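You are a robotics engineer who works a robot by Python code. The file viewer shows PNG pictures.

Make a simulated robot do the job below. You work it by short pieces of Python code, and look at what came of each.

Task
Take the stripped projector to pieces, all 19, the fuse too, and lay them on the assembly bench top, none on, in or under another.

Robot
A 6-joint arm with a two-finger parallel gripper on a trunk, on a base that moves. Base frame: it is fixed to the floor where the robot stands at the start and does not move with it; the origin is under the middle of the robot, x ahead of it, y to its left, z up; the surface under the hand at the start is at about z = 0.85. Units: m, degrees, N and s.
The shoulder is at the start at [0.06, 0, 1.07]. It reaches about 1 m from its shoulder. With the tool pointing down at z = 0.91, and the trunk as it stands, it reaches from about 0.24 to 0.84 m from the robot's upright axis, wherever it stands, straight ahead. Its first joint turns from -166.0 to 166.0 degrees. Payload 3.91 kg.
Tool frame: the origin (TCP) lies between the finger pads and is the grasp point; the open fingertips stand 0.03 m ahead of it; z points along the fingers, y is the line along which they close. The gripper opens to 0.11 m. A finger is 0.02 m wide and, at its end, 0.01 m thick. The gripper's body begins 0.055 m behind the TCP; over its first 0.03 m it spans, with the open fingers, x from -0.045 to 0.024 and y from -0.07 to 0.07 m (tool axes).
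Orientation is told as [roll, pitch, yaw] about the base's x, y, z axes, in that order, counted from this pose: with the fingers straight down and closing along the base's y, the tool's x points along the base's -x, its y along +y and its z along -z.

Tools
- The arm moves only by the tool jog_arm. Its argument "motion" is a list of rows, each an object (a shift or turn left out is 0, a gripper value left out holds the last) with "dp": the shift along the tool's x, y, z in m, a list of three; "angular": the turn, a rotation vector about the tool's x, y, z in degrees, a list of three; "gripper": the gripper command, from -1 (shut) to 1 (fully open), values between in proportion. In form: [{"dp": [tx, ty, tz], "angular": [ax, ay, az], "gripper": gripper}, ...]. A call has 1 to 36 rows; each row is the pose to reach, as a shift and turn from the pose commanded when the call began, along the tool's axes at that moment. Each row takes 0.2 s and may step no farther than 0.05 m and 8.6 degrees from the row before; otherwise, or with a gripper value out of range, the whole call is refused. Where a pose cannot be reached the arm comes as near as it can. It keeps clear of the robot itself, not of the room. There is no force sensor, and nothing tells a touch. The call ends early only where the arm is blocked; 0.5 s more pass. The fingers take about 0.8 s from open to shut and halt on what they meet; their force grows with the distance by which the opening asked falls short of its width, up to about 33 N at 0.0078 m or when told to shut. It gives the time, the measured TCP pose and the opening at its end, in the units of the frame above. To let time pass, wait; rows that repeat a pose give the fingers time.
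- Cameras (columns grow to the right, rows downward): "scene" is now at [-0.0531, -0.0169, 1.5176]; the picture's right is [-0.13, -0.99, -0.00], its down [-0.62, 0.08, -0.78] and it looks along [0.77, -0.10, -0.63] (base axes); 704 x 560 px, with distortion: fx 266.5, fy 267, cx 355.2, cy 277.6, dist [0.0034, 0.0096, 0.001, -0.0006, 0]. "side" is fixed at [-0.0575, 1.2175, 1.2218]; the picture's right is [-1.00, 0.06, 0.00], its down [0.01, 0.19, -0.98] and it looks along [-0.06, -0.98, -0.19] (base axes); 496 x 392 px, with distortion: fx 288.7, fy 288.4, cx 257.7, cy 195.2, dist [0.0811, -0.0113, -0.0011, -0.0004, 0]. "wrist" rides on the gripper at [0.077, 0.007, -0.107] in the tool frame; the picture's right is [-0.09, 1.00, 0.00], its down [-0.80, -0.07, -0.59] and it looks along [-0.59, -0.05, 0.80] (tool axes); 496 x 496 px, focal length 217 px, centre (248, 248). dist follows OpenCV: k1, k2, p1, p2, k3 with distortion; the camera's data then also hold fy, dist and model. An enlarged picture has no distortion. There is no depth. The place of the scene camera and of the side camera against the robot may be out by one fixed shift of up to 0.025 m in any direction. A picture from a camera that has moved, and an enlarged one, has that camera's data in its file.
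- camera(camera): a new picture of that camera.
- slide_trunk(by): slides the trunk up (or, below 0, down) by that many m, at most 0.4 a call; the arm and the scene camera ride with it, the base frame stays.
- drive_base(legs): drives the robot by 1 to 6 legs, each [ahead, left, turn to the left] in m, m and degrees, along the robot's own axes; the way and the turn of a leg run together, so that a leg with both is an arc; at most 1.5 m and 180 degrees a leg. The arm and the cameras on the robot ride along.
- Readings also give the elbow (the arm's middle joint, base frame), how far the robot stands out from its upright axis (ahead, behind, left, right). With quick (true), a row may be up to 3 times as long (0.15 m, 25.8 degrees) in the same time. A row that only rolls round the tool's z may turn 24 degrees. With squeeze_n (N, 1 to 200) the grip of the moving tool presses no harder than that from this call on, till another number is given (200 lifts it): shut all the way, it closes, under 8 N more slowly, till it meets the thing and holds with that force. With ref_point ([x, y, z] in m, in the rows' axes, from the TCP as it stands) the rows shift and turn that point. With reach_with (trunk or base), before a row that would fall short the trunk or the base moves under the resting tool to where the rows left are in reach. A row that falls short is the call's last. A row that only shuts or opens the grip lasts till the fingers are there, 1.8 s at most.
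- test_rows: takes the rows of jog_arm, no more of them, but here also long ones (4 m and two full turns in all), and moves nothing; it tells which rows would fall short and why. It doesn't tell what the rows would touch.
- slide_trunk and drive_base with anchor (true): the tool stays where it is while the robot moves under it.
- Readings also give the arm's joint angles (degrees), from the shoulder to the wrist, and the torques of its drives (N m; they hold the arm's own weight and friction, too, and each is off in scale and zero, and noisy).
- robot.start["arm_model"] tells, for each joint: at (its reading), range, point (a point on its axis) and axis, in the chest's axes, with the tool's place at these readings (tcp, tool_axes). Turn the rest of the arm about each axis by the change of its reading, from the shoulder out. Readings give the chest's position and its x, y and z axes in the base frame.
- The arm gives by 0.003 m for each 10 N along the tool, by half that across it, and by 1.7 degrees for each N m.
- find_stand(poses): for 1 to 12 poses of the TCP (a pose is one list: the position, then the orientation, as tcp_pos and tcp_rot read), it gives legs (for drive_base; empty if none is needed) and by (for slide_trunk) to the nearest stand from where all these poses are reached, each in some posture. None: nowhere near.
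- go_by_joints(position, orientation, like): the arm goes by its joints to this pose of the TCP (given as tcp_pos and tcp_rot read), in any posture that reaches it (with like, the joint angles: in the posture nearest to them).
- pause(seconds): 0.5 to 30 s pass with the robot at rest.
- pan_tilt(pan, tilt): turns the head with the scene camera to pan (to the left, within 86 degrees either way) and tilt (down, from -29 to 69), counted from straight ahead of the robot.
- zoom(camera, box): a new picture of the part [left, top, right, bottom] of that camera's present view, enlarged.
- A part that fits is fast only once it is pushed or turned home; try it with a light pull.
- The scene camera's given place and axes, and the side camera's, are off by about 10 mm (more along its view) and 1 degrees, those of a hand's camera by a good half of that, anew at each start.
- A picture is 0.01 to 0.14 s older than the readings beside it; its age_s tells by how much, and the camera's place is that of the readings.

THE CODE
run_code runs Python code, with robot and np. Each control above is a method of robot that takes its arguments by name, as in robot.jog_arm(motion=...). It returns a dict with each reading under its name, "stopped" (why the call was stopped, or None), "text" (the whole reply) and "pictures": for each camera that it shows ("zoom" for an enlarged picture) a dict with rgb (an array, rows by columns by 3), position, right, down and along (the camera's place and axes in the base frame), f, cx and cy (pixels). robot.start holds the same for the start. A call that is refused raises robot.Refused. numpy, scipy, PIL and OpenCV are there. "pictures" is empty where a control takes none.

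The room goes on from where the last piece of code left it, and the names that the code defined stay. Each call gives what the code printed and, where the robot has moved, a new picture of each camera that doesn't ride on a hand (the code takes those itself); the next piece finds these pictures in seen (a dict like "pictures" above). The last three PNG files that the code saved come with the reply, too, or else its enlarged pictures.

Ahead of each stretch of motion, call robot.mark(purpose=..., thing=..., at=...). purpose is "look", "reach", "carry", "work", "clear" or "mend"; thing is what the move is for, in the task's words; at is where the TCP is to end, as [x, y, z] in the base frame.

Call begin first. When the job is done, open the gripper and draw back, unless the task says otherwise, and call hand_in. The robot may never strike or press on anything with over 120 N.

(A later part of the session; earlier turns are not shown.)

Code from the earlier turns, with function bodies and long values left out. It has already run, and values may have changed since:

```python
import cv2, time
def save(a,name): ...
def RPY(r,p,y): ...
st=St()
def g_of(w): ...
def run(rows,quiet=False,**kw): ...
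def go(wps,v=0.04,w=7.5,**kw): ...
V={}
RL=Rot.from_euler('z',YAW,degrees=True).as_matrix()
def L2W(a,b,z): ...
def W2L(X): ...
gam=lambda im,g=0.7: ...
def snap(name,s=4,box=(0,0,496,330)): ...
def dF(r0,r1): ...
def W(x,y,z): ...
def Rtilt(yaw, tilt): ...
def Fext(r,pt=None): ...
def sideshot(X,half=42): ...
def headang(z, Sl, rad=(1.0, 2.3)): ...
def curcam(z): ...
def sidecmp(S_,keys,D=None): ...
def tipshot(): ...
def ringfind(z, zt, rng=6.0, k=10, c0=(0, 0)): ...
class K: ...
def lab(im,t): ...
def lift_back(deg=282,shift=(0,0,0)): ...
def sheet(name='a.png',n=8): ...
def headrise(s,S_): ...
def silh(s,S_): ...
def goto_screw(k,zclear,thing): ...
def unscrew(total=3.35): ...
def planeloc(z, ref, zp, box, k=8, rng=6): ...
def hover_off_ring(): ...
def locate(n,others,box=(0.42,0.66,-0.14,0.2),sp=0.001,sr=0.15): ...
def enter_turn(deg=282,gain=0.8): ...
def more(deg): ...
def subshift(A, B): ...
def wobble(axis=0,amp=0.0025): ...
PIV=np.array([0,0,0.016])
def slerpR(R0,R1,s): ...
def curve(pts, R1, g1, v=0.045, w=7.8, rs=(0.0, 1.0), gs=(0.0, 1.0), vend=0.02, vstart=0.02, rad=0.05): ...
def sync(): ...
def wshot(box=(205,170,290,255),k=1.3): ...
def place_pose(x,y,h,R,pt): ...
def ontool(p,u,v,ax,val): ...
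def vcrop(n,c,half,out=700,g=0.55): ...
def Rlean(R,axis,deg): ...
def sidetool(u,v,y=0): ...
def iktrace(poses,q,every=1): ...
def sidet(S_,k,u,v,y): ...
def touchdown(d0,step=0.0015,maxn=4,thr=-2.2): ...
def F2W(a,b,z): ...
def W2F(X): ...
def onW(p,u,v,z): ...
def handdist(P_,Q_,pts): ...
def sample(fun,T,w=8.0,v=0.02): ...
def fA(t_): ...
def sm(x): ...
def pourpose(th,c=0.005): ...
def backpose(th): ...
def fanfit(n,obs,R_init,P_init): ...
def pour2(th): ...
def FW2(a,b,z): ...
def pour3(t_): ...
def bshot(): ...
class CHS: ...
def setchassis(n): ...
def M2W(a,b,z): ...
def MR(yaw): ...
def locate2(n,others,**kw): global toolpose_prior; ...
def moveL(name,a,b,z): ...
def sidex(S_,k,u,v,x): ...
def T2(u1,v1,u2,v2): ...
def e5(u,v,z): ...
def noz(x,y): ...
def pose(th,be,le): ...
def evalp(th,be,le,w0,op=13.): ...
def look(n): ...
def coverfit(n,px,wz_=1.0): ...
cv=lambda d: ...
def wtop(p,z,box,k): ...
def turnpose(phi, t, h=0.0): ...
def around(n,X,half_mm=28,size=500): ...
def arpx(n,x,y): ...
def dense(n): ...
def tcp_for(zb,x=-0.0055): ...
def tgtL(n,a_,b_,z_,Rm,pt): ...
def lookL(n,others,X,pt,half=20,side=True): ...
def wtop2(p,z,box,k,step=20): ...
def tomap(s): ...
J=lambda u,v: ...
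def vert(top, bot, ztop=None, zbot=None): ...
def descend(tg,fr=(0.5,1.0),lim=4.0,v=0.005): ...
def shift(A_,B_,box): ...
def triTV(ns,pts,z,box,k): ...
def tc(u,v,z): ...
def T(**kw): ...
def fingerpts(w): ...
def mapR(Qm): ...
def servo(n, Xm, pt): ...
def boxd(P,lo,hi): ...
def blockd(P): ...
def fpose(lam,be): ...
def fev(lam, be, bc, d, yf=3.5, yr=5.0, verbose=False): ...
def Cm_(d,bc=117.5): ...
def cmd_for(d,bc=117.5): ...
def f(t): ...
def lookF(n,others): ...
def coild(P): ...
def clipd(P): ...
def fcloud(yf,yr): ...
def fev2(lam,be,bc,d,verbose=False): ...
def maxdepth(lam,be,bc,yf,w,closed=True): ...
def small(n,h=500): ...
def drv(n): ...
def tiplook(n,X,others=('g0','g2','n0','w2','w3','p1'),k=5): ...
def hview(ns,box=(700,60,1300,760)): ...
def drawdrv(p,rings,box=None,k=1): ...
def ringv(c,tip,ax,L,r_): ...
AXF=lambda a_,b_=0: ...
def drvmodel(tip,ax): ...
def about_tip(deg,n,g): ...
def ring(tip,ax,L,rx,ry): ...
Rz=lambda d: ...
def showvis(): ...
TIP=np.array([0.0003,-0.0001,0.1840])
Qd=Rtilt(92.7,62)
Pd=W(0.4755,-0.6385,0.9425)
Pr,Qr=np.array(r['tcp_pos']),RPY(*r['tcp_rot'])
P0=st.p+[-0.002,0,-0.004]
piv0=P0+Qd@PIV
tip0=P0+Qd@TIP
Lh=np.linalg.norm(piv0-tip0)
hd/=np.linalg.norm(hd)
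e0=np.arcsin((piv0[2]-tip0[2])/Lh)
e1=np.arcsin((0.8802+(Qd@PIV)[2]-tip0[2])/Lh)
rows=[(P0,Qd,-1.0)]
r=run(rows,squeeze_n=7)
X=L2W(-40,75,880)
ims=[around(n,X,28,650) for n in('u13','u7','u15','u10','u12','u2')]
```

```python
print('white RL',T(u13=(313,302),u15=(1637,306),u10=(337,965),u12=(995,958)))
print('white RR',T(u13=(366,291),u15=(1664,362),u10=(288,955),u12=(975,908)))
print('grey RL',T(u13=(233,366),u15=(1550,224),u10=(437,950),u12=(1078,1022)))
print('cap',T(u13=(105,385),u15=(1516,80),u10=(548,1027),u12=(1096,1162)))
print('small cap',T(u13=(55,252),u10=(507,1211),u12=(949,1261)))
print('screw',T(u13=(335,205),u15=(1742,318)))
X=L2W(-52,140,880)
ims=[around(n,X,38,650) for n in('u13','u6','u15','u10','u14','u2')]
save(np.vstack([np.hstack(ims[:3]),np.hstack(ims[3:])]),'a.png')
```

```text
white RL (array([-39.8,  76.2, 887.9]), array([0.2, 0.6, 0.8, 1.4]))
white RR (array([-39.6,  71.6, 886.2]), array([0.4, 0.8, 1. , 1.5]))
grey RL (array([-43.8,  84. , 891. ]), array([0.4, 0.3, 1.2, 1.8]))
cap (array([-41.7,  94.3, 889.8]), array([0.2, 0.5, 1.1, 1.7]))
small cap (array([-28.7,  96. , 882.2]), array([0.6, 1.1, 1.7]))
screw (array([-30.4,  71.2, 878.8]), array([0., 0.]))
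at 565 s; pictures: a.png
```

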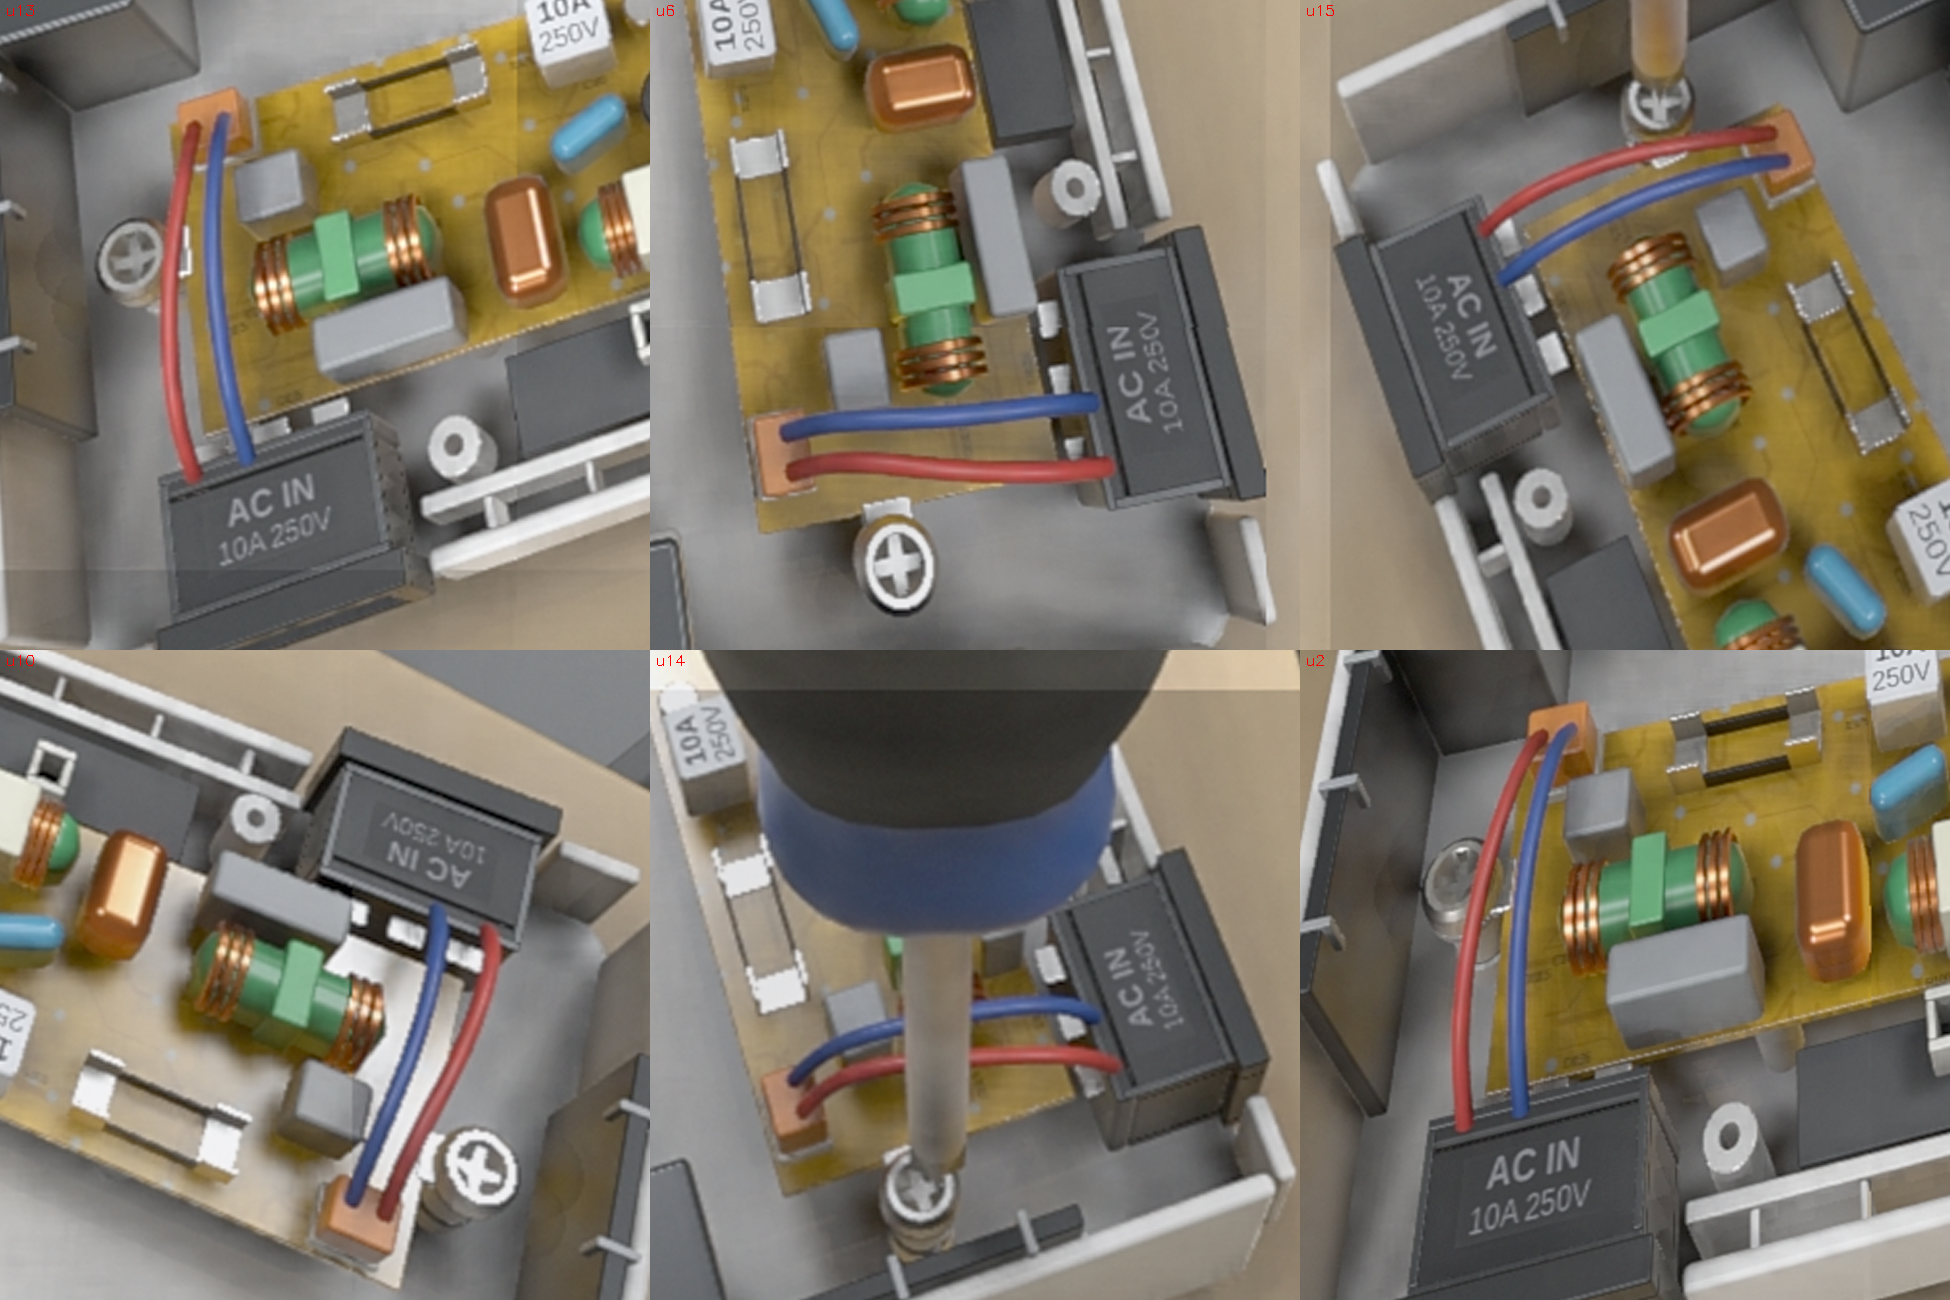

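```python
print('red end inlet',T(u13=(194,478),u6=(1110,467),u10=(488,930),u14=(1118,1067),u2=(1463,1128)))
print('red end term',T(u13=(193,128),u6=(792,470),u10=(387,1215),u14=(803,1112),u2=(1541,738)))
print('screw',T(u13=(130,258),u6=(897,565),u10=(480,1168),u14=(920,1190)))
print('rib front tip',T(u13=(27,343),u10=(590,1243),u14=(1024,1215),u2=(1338,925)))
print('rib rear tip',T(u13=(20,207),u14=(893,1260),u2=(1360,785)))
print('inlet top RR',T(u13=(374,412),u6=(1060,270),u10=(315,868),u2=(1650,1072)))
print('inlet top RL',T(u13=(160,477),u6=(1110,506),u10=(522,950),u14=(1130,1105),u2=(1428,1122)))
print('inlet flange FR',T(u6=(1200,228),u10=(347,730),u14=(1185,850)))
print('inlet flange FL',T(u6=(1264,470),u10=(560,808),u14=(1268,1058)))
print('coil band',T(u13=(335,250),u6=(933,287),u10=(298,980),u2=(1648,878)))
print('copper',T(u13=(522,235),u6=(922,85),u10=(125,888),u2=(1832,880)))
print('grey front box',T(u13=(385,315),u6=(1003,232),u10=(280,888),u2=(1680,945)))
# wire apex: closest approach of rays on the red wire
for za in(888,890,892,894,896):
    out=[]
    for n,q in(('u13',(172,300)),('u2',(1468,980)),('u6',(960,470)),('u14',(1000,1057)),('u10',(462,1060))):
        p,u,v=arpx(n,*q); d=np.array(p['along'])+np.array(p['right'])*(u-p['cx'])/p['f']+np.array(p['down'])*(v-p['cy'])/p['f']; o=np.array(p['position']); out.append(W2L(o+d*(za/1000-o[2])/d[2])[:2].round(1))
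    print(za,out)
```

```text
red end inlet (array([-63.4, 155.8, 883. ]), array([0.1, 0.5, 0.2, 0.3, 0.1]))
red end term (array([-28.2, 150.7, 887.2]), array([0.1, 0.7, 0.3, 0.2, 0.1]))
screw (array([-38.4, 160.8, 880.1]), array([0.3, 0.6, 0.1, 0.3]))
rib front tip (array([-42.6, 171.7, 884.1]), array([2.4, 7.7, 6.4, 1.4]))
rib rear tip (array([-32.5, 170. , 893.4]), array([0.4, 0.2, 0.3]))
inlet top RR (array([-62.7, 135.9, 882.6]), array([0.3, 0.5, 0.3, 0.3]))
inlet top RL (array([-62.6, 159.6, 883.3]), array([0.4, 1. , 0.3, 1.1, 0.3]))
inlet flange FR (array([-79.9, 135. , 884.2]), array([0.1, 0.2, 0.1]))
inlet flange FL (array([-80.2, 159.8, 883.8]), array([1.6, 1. , 0.7]))
coil band (array([-46.9, 136. , 890.1]), array([0.4, 0. , 0.2, 0.3]))
copper (array([-50.4, 115.3, 886.7]), array([0.2, 0.3, 0.1, 0.4]))
grey front box (array([-55.4, 131.6, 892.4]), array([0.3, 0.7, 0.3, 0.1]))
888 [array([-46. , 155.1]), array([-52.2, 155.9]), array([-46.3, 152.9]), array([-50.7, 152.2]), array([-46.5, 155.1])]
890 [array([-46.4, 154.7]), array([-53. , 155.4]), array([-46. , 152.8]), array([-50.5, 152.8]), array([-45.9, 154.7])]
892 [array([-46.8, 154.3]), array([-53.8, 154.8]), array([-45.8, 152.8]), array([-50.2, 153.4]), array([-45.3, 154.3])]
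894 [array([-47.2, 153.8]), array([-54.6, 154.3]), array([-45.6, 152.7]), array([-50., 154.]), array([-44.7, 153.9])]
896 [array([-47.6, 153.4]), array([-55.5, 153.7]), array([-45.4, 152.7]), array([-49.7, 154.6]), array([-44.1, 153.5])]
at 565 s; pictures: none, as the robot has not moved
```

```python
robot.mark(purpose='clear',thing='screwdriver',at=[float(x) for x in st.p+[0,0.025,0.06]])
g0=g_of(0.036); rows=[(st.p.copy(),st.R.copy(),g0),(st.p+[0,0,0.001],st.R.copy(),g_of(0.048))]
r=run(rows,quiet=True)
Ph=M2W(-27.0,71.6,929.0)+[-0.002,-0.001,0.0015]; Qh=MR(0)
rows=curve([st.p+[0,0.025,0.06],W(0.465,-0.35,1.0),W(Ph[0],0.0,1.0),Ph+[0,0,0.03],Ph],Qh,g_of(0.0145),v=0.047,w=7.5,rs=(0.1,0.75),gs=(0.25,0.7),vend=0.008,vstart=0.012,rad=0.07)
n0=4
r=run(rows[:0],quiet=True) if False else None
robot.mark(purpose='reach',thing='right screw of the mains board',at=[float(x) for x in M2W(-27.0,71.6,912.0)])
r=run(rows,squeeze_n=200)
Xs=L2W(-31.0,71.6,884.0); MV=['g0','g2','n0','w2','u13','u4','u2','n5']
lookL('v3',MV,Xs,(0.004,0,0.0312),22)
```

```text
t 571.6 L [-29.4  73.2 928.7] pos [0.4593, 0.0676, 0.9287] rot [0.2, 0.1, 11.0] w 0.0148 stop None 
  err mm [ 1.5  2.3 -1.8] J [-18.6, 36.2, 0.0, 105.1, 0.2, 38.9, 7.5] T [1.31, -17.75, 0.66, -4.16, -0.6, -0.06, 0.07]
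v3 [30, 27, 23, 31, 110, 118, 200, 10] shift [-0.1 -0.2 -0.5] [-0.1  -0.01 -0.06] tool L [-28.1  72.2 928.1] [0.03 0.13 9.45] cmd L [-31.2  71.2 930.5]
target in tool [ 2.8 -0.7 44.1]
at 572 s; pictures: scene, side, b.png, a.png
```

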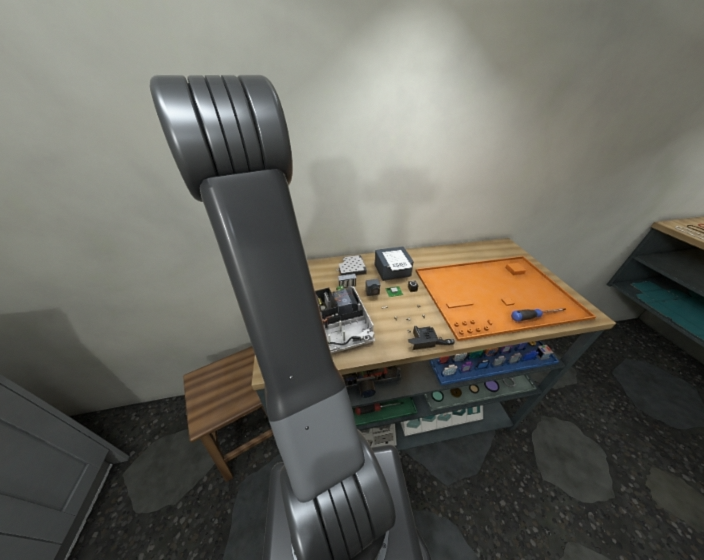

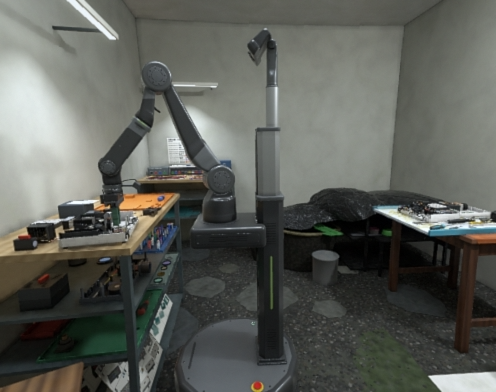

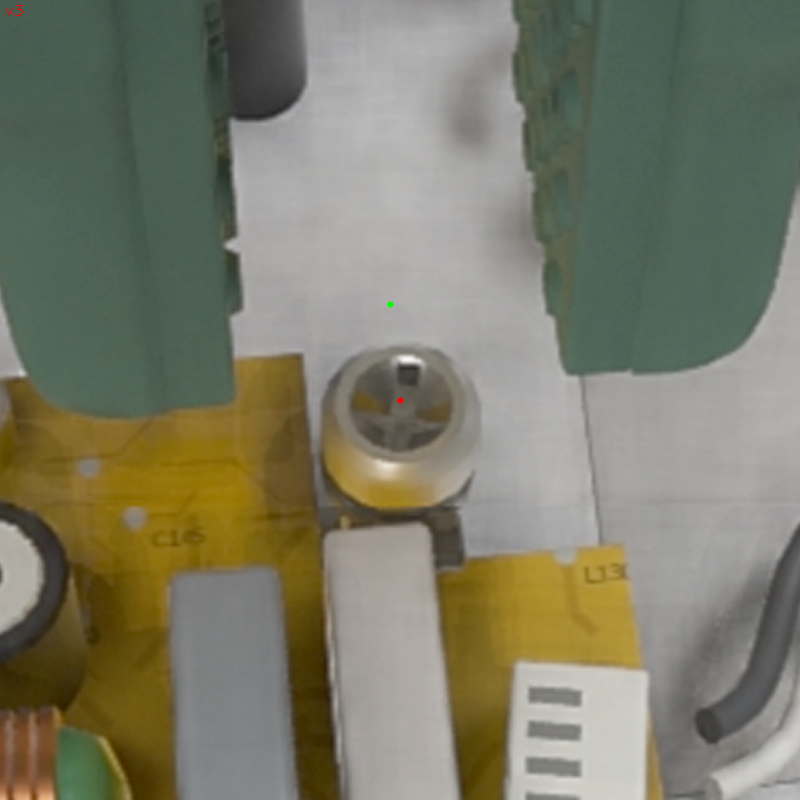

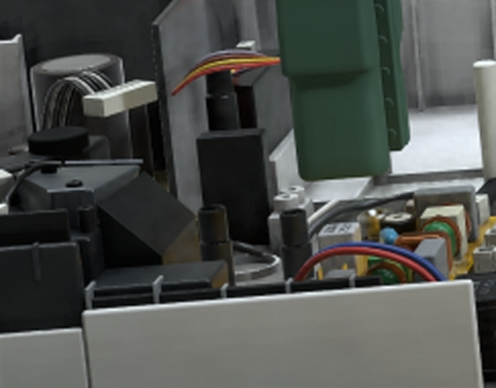

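```python
tg=servo('v3',Xs,(0.004,0,0.0268)); print((tg-st.p)*1000)
robot.mark(purpose='reach',thing='right screw of the mains board',at=[float(x) for x in tg])
r0=st.last
r=go([(W(tg[0],tg[1],st.p[2]-0.008),None,None),(tg+[0,0,0.003],None,None),(tg,None,None)],v=0.008); print(Fext(r),dF(r0,r))
lookL('v4',MV+['v3'],Xs,(0.004,0,0.0268),18)
```

```text
[  1.2428  -0.4242 -17.3126]
t 572.7 L [-26.8  72.5 912.3] pos [0.4619, 0.0673, 0.9123] rot [0.2, 0.2, 11.0] w 0.0148 stop None 
  err mm [ 2.8  2.4 -0.9] J [-18.6, 38.5, 0.0, 105.1, 0.2, 36.5, 7.5] T [0.94, -17.7, 0.5, -4.11, -0.56, -0.07, 0.16]
(array([0.1, 0.4, 0.1]), 0.09) [-0.1  0.5 -0.1]
v4 [30, 10, 21, 24, 86, 84, 133, 12, 421] shift [-0.3 -0.1 -0.1] [-0.04 -0.06 -0.03] tool L [-25.9  72.2 911.6] [0.06 0.15 9.45] cmd L [-30.   70.6 913.2]
target in tool [ 5.  -0.6 27.6]
at 573 s; pictures: scene, side, b.png, a.png
```

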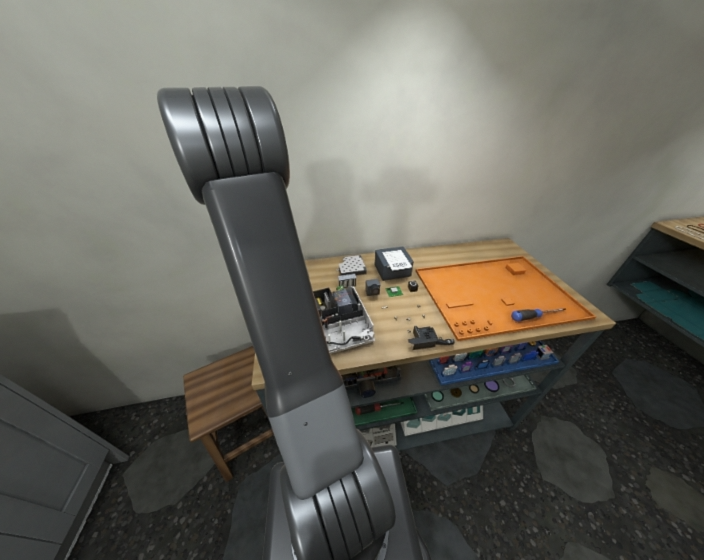

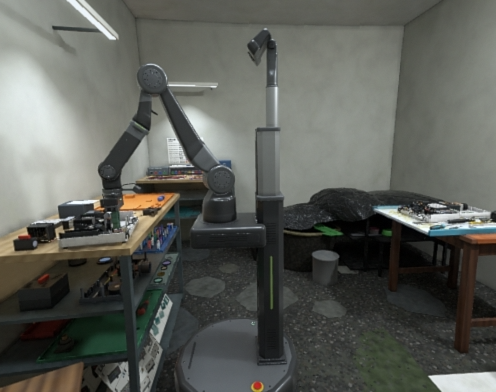

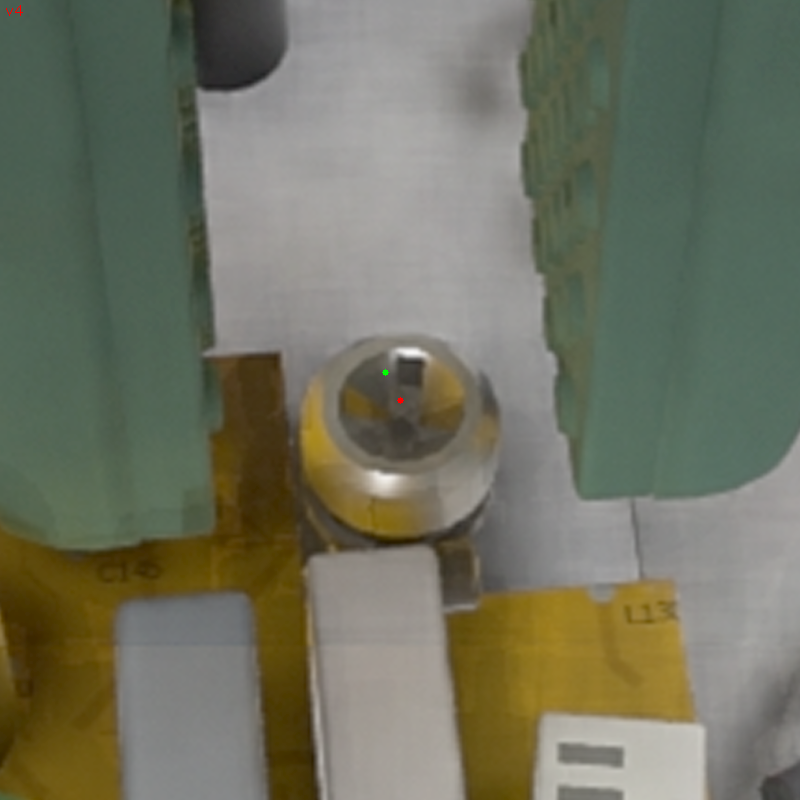

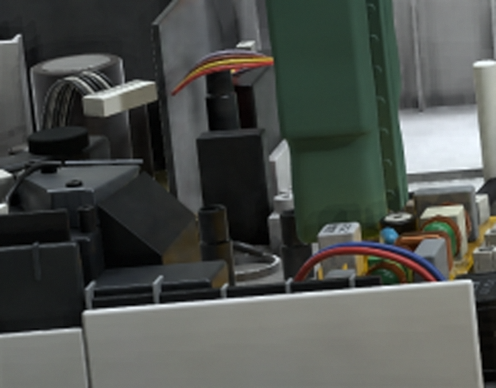

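```python
d=CHS.R.T@(RL@np.array([-0.0015,-0.0004,-0.0013]))
rows=[(st.p+d,st.R.copy(),st.g),(st.p+d,st.R.copy(),-1.0)]
r0=st.last; r=run(rows,squeeze_n=7); print(Fext(r),dF(r0,r)); a_=wshot()
robot.mark(purpose='carry',thing='right screw of the mains board',at=[0.585,-0.262,0.888])
if 0.006<r['grip_width']<0.0095:
    r0=r; r=go([(st.p+[0,0,0.003],None,None),(st.p+[0,0,0.012],None,None)],v=0.005,squeeze_n=9); print(Fext(r),dF(r0,r))
save(np.hstack([a_,wshot()]),'a.png'); save(sideshot(M2W(-31,71.6,890),16)['rgb'],'b.png')
```

```text
t 574.0 L [-28.8  71.1 910.5] pos [0.4602, 0.0656, 0.9105] rot [-0.1, -0.1, 10.9] w 0.008 stop None 
  err mm [ 2.5  1.4 -1.4] J [-18.7, 38.4, 0.0, 105.8, -0.2, 35.6, 7.9] T [0.58, -17.39, 0.14, -3.83, -0.71, -0.05, 0.12]
(array([0.1, 0. , 0.2]), 0.05) [ 0.1 -0.7 -0.5]
t 575.0 L [-30.4  71.1 922.4] pos [0.4586, 0.0653, 0.9224] rot [-0.1, -0.2, 10.9] w 0.008 stop None 
  err mm [ 0.9  1.1 -1.5] J [-18.6, 36.8, 0.0, 105.7, -0.2, 37.3, 7.8] T [1.74, -16.94, 0.08, -4.0, -0.68, 0.06, 0.06]
(array([-0. , -1.2, -0.4]), -0.01) [ 0.  -0.9 -0.6]
at 575 s; pictures: scene, side, a.png, b.png
```

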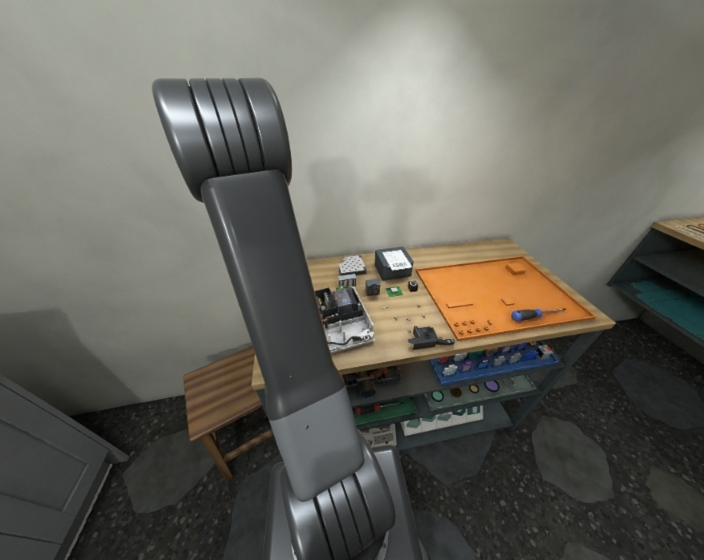

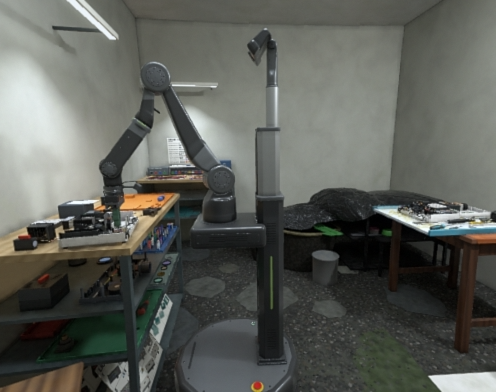

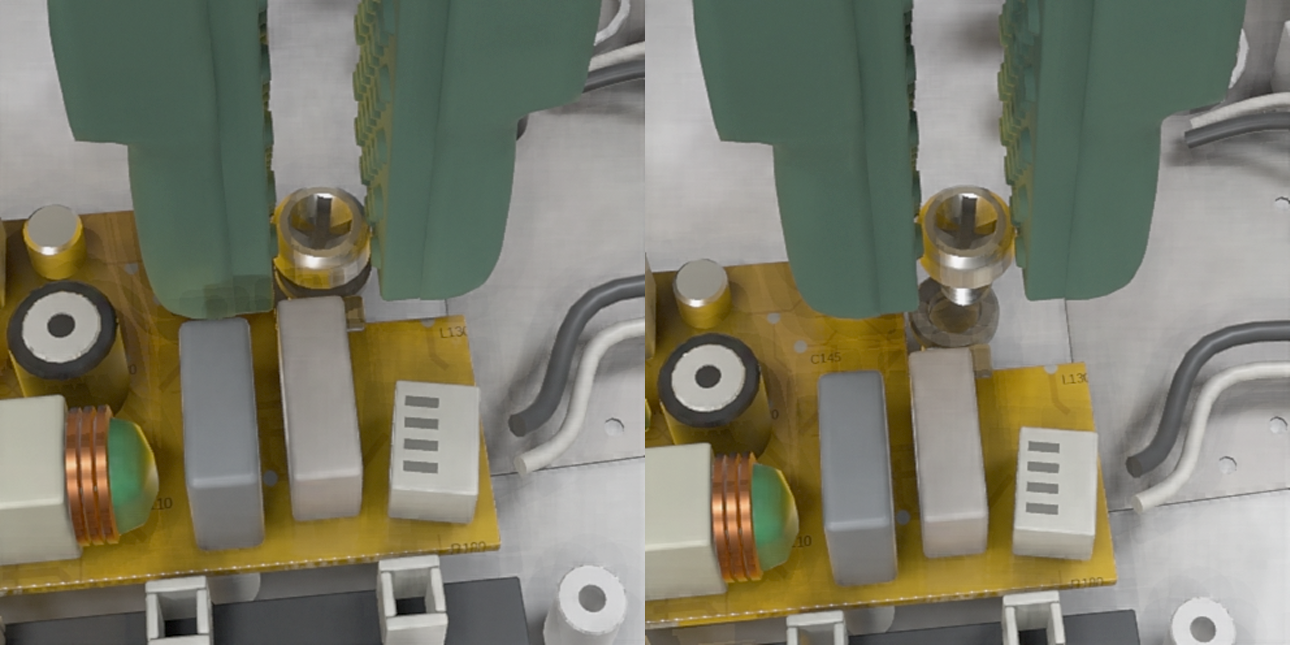

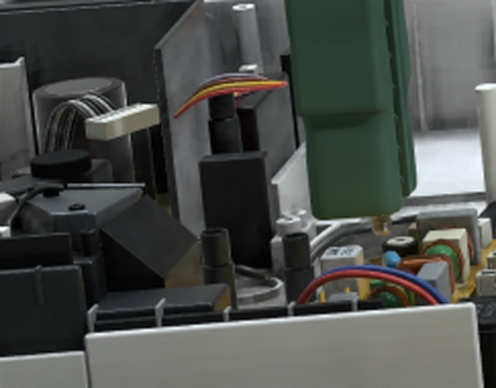

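```python
Pl=W(0.571,-0.261,0.8885); Ql=Rtilt(0,-25)
rows=curve([st.p+[0,0,0.055],W(0.53,-0.17,0.98),Pl+[0,0,0.04],Pl],Ql,-1,v=0.042,w=6,rs=(0.15,0.85),vend=0.005,vstart=0.012,rad=0.06)
print(min((P_+Q_@[0,0,0.038])[2] for P_,Q_,_ in rows if -0.14<P_[1]<0.05))
r=run(rows); print(Fext(r)); save(wshot((190,150,305,265),1.6),'a.png')
```

```text
0.9411420693526177
t 578.6 L [  33.4 -266.5  888.7] pos [0.5756, -0.2577, 0.8887] rot [0.3, -25.0, 0.0] w 0.008 stop None 
  err mm [4.6 3.3 0.2] J [24.3, 49.7, 0.0, 85.2, 25.5, 24.3, -45.9] T [0.63, -22.97, 0.15, -5.37, -0.64, -0.53, 0.06]
(array([ 0. , -0.3,  1.4]), -0.01)
at 579 s; pictures: scene, side, a.png
```

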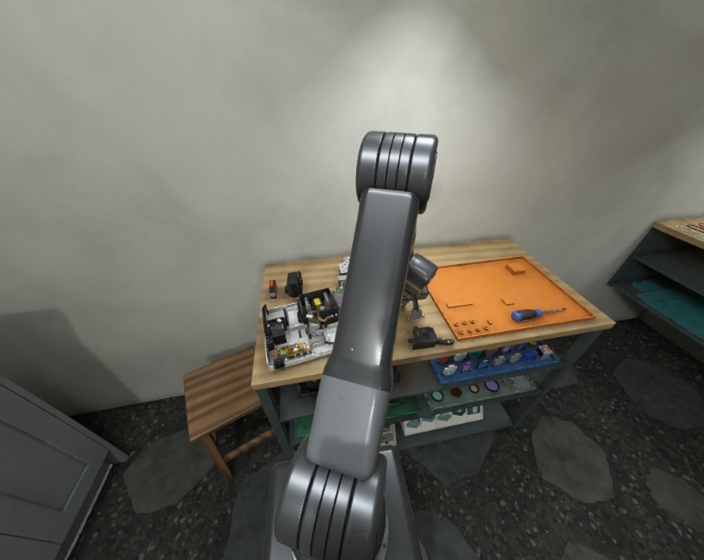

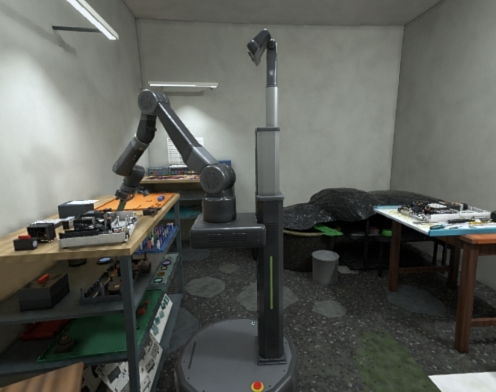

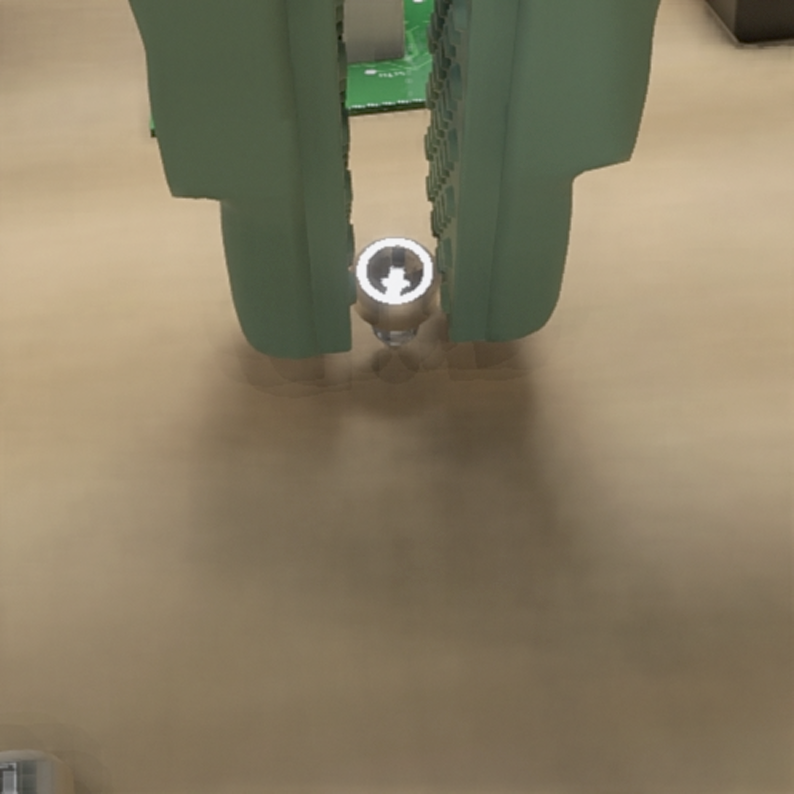

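```python
P1=st.p+[0,0,-0.0042]
r=run([(st.p+[0,0,-0.0025],st.R.copy(),-1.0),(P1,st.R.copy(),-1.0),(P1,st.R.copy(),-1.0)],quiet=True) ; print(r['tcp_pos'],Fext(r))
robot.mark(purpose='clear',thing='right screw of the mains board',at=[float(x) for x in P1+[0,0,0.03]])
r=run([(P1,st.R.copy(),g_of(0.0125))]); save(wshot((190,150,305,265),1.6),'a.png')
print('cube',T(u13=(275,180),u6=(855,362),u10=(322,1100),u2=(1600,795)))
print('boss',T(u13=(453,445),u6=(1075,187),u10=(255,818),u2=(1728,1135)))
print('grey box FL top',T(u13=(316,350),u6=(1035,305),u10=(352,893),u2=(1612,990)))
print('grey box FR top',T(u13=(455,312),u6=(1003,157),u10=(228,852),u2=(1745,950)))
print('band RL top',T(u13=(315,217),u6=(897,305),u10=(305,1017),u2=(1633,837)))
print('clip L front',T(u13=(338,138),u6=(808,308),u10=(250,1112),u2=(1670,775)))
```

```text
[0.5739, -0.2582, 0.8863] (array([-0.7, -0.8, -5.9]), -0.0)
t 580.2 L [  30.9 -265.6  883.2] pos [0.573, -0.2572, 0.8832] rot [0.5, -25.2, 0.1] w 0.0129 stop None 
  err mm [ 2.   3.8 -1.1] J [24.5, 50.3, 0.0, 85.3, 26.8, 23.6, -47.3] T [0.46, -22.93, 0.17, -5.09, -0.6, -0.29, 0.1]
cube (array([-36.7, 141.9, 888.4]), array([0.2, 0.4, 0.4, 0.6]))
boss (array([-67.7, 128.2, 877.1]), array([0.1, 0.1, 0.1, 0.1]))
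grey box FL top (array([-57.5, 139.1, 892.7]), array([1. , 0.4, 0.4, 0.7]))
grey box FR top (array([-57.2, 124.5, 892. ]), array([0.6, 0.6, 0.3, 0.2]))
band RL top (array([-42.9, 137.5, 891.3]), array([0.2, 0.6, 0.3, 0.4]))
clip L front (array([-33.2, 135.3, 882.6]), array([0.3, 0.4, 0.4, 0.2]))
at 580 s; pictures: scene, side, a.png
```

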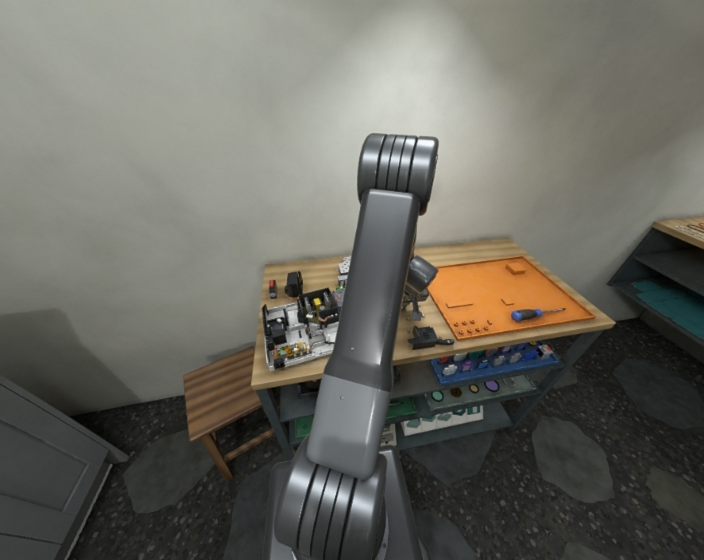

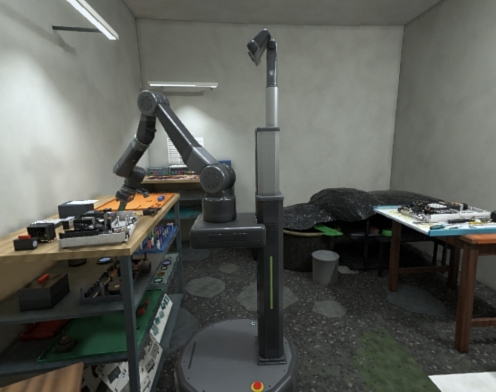

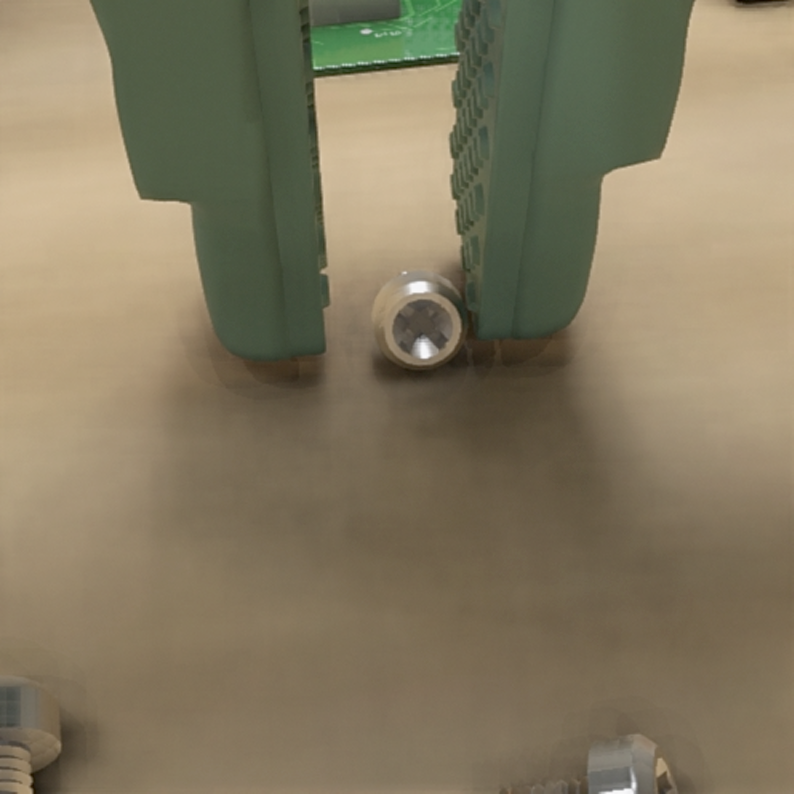

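```python
Ph=M2W(-50.0,126.0,931.0)+[-0.001,-0.001,0.0015]; Qh=MR(-90)
rows=curve([st.p+[-0.012,0,0.075],W(0.50,-0.08,1.0),Ph+[0,0,0.04],Ph],Qh,g_of(0.024),v=0.045,w=7.8,rs=(0.1,0.85),gs=(0.2,0.6),vend=0.008,vstart=0.012,rad=0.06)
robot.mark(purpose='reach',thing='mains board',at=[float(x) for x in M2W(-50.0,126.0,916.0)])
r=run(rows,squeeze_n=200)
Xg=L2W(-50.0,126.0,885.0); MV2=['u6','u12','u14','u8','u13','u15','n0','n5','n9']
lookL('v5',MV2,Xg,(0,0,0.0312),32)
```

```text
t 584.5 L [-53.3 124.6 930.3] pos [0.4275, 0.1145, 0.9303] rot [-0.1, 0.1, -79.0] w 0.0241 stop None 
  err mm [ 1.4  0.  -2.2] J [-27.0, 34.2, 0.0, 108.5, 0.2, 37.3, 105.8] T [0.43, -16.5, 0.16, -4.45, -0.6, -0.06, 0.05]
v5 [49, 33, 46, 38, 20, 34, 12, 11] shift [-0.4 -0.2  0.2] [ 0.03 -0.04  0.06] tool L [-50.6 125.5 930.8] [ -0.05   0.06 -80.46] cmd L [-54.6 124.8 932.5]
target in tool [ 0.5  0.6 45.8]
at 585 s; pictures: scene, side, b.png, a.png
```

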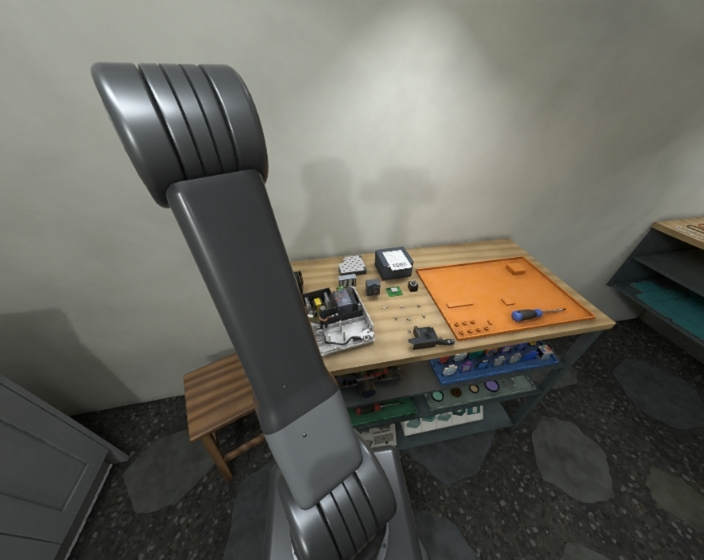

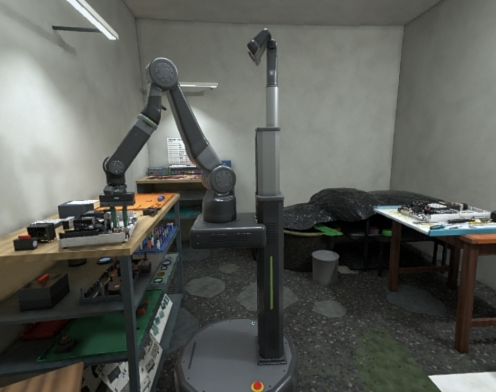

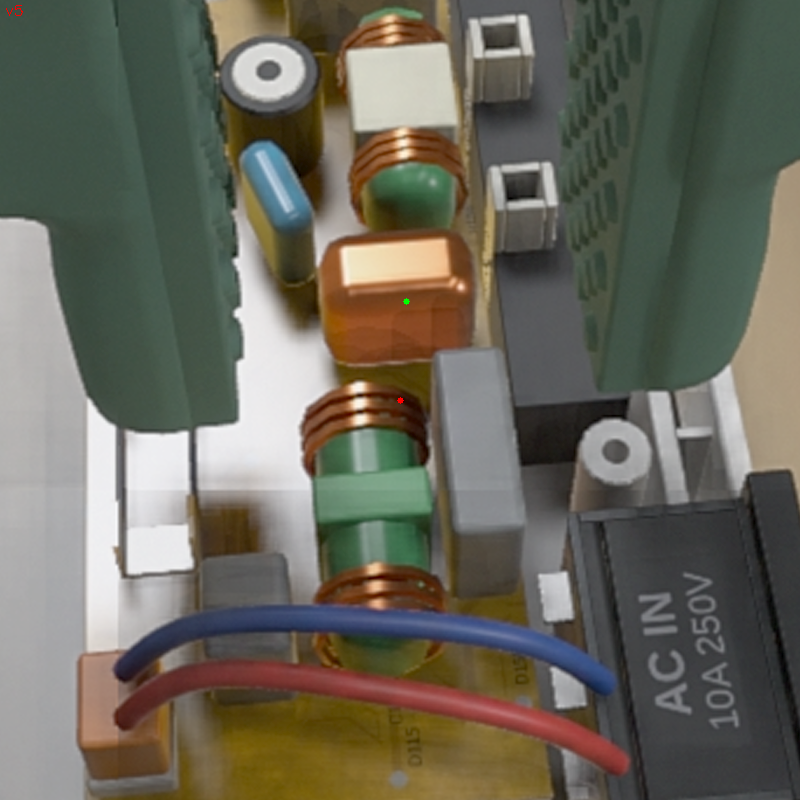

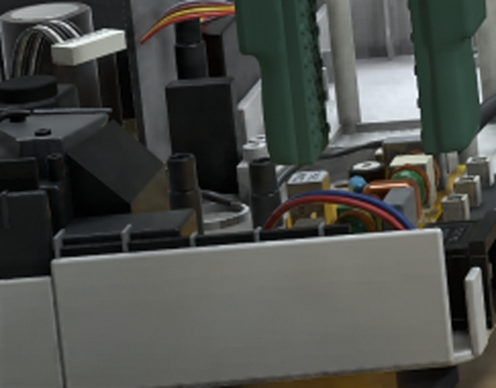

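```python
Xg=L2W(-50.4,126.0,884.6); tg=servo('v5',Xg,(0,0,0.0312)); print((tg-st.p)*1000)
r0=st.last
r=go([(W(tg[0],tg[1],st.p[2]-0.007),None,None),(tg+[0,0,0.003],None,None),(tg,None,None)],v=0.008); print(Fext(r),dF(r0,r))
lookL('v6',MV2+['v5'],Xg,(0,0,0.0312),28)
```

```text
[  0.0933   0.4992 -14.9514]
t 585.4 L [-52.9 125.6 917. ] pos [0.4277, 0.1155, 0.917] rot [-0.1, 0.1, -79.0] w 0.0241 stop None 
  err mm [ 1.5  0.5 -0.5] J [-27.1, 36.3, 0.0, 108.8, 0.2, 34.9, 106.0] T [0.21, -16.85, 0.41, -3.87, -0.63, -0.14, 0.06]
(array([-0.6,  0.9,  1.5]), -0.01) [-0.  -0.1 -0.2]
v6 [33, 28, 26, 30, 22, 42, 14, 13, 6, 316] shift [-0.1  0.5 -0.4] [ 0.05 -0.01  0.07] tool L [-49.8 126.9 915.9] [ -0.13   0.04 -80.44] cmd L [-54.4 125.3 917.5]
target in tool [-1.  -0.5 31.3]
at 585 s; pictures: scene, side, b.png, a.png
```

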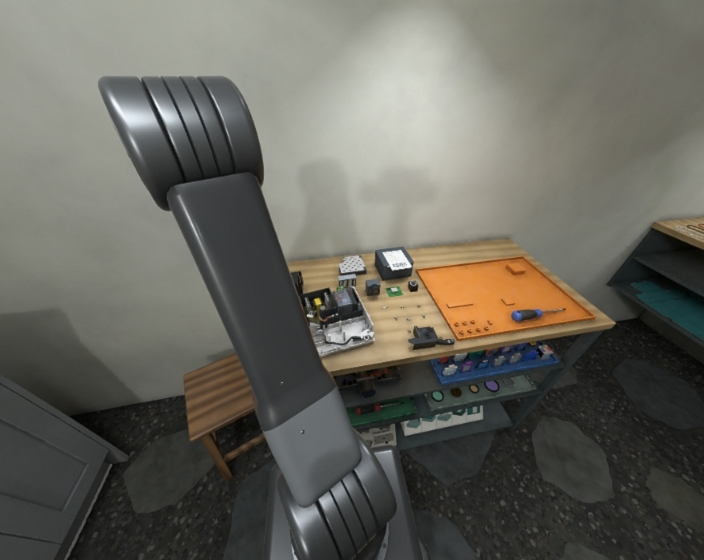

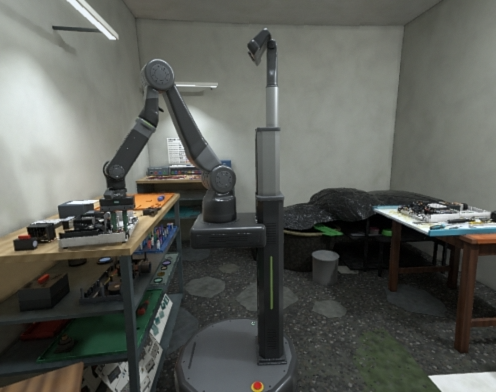

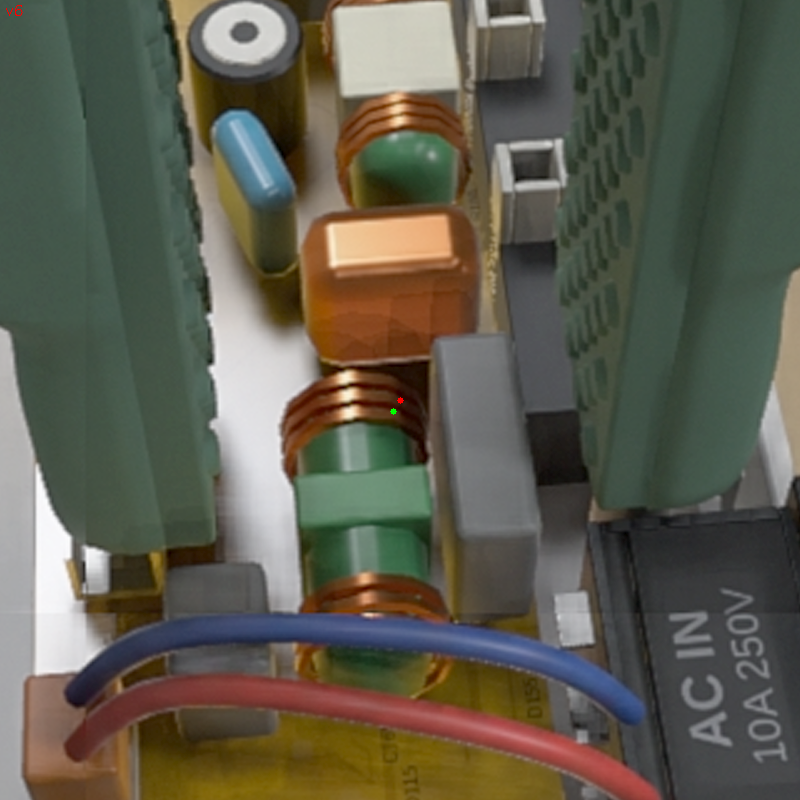

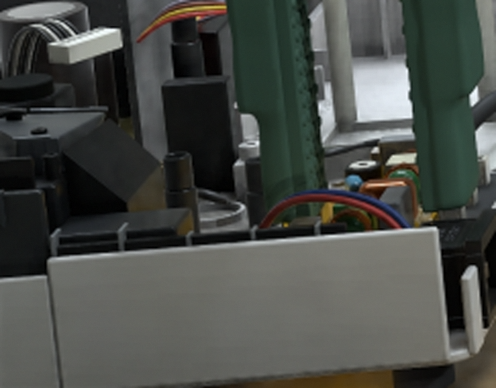

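```python
r0=st.last; r=run([(st.p.copy(),st.R.copy(),-1.0)],squeeze_n=20); print(Fext(r),dF(r0,r))
a_=wshot((165,120,330,285),1.5)
robot.mark(purpose='work',thing='mains board',at=[float(x) for x in st.p+[0,0,0.006]])
r0=r; r=go([(st.p+[0,0,0.006],None,None)],v=0.003); print(Fext(r),dF(r0,r))
save(np.hstack([a_,wshot((165,120,330,285),1.5)]),'a.png'); save(sideshot(M2W(-50,150,880),16)['rgb'],'b.png')
```

```text
t 586.6 L [-54.2 125.7 916. ] pos [0.4264, 0.1154, 0.916] rot [-0.1, 0.1, -79.0] w 0.0146 stop None 
  err mm [ 0.2  0.4 -1.5] J [-27.1, 36.4, 0.0, 108.8, 0.3, 34.8, 105.9] T [0.33, -17.21, 1.07, -4.74, -0.67, -0.64, 0.11]
(array([1.5, 1.9, 0.5]), 0.04) [ 1.9  1.1 -0.7]
t 587.3 L [-52.4 126.3 920.8] pos [0.4281, 0.1163, 0.9208] rot [0.1, 0.3, -79.1] w 0.0146 stop None 
  err mm [ 1.9  1.3 -2.7] J [-27.1, 35.5, 0.0, 108.7, 0.4, 35.5, 105.8] T [0.07, -16.23, 0.92, -4.03, -0.7, -0.01, 0.05]
(array([-0.9,  0.4,  1.7]), -0.03) [-1.9 -1.6  0.3]
at 587 s; pictures: scene, side, a.png, b.png
```

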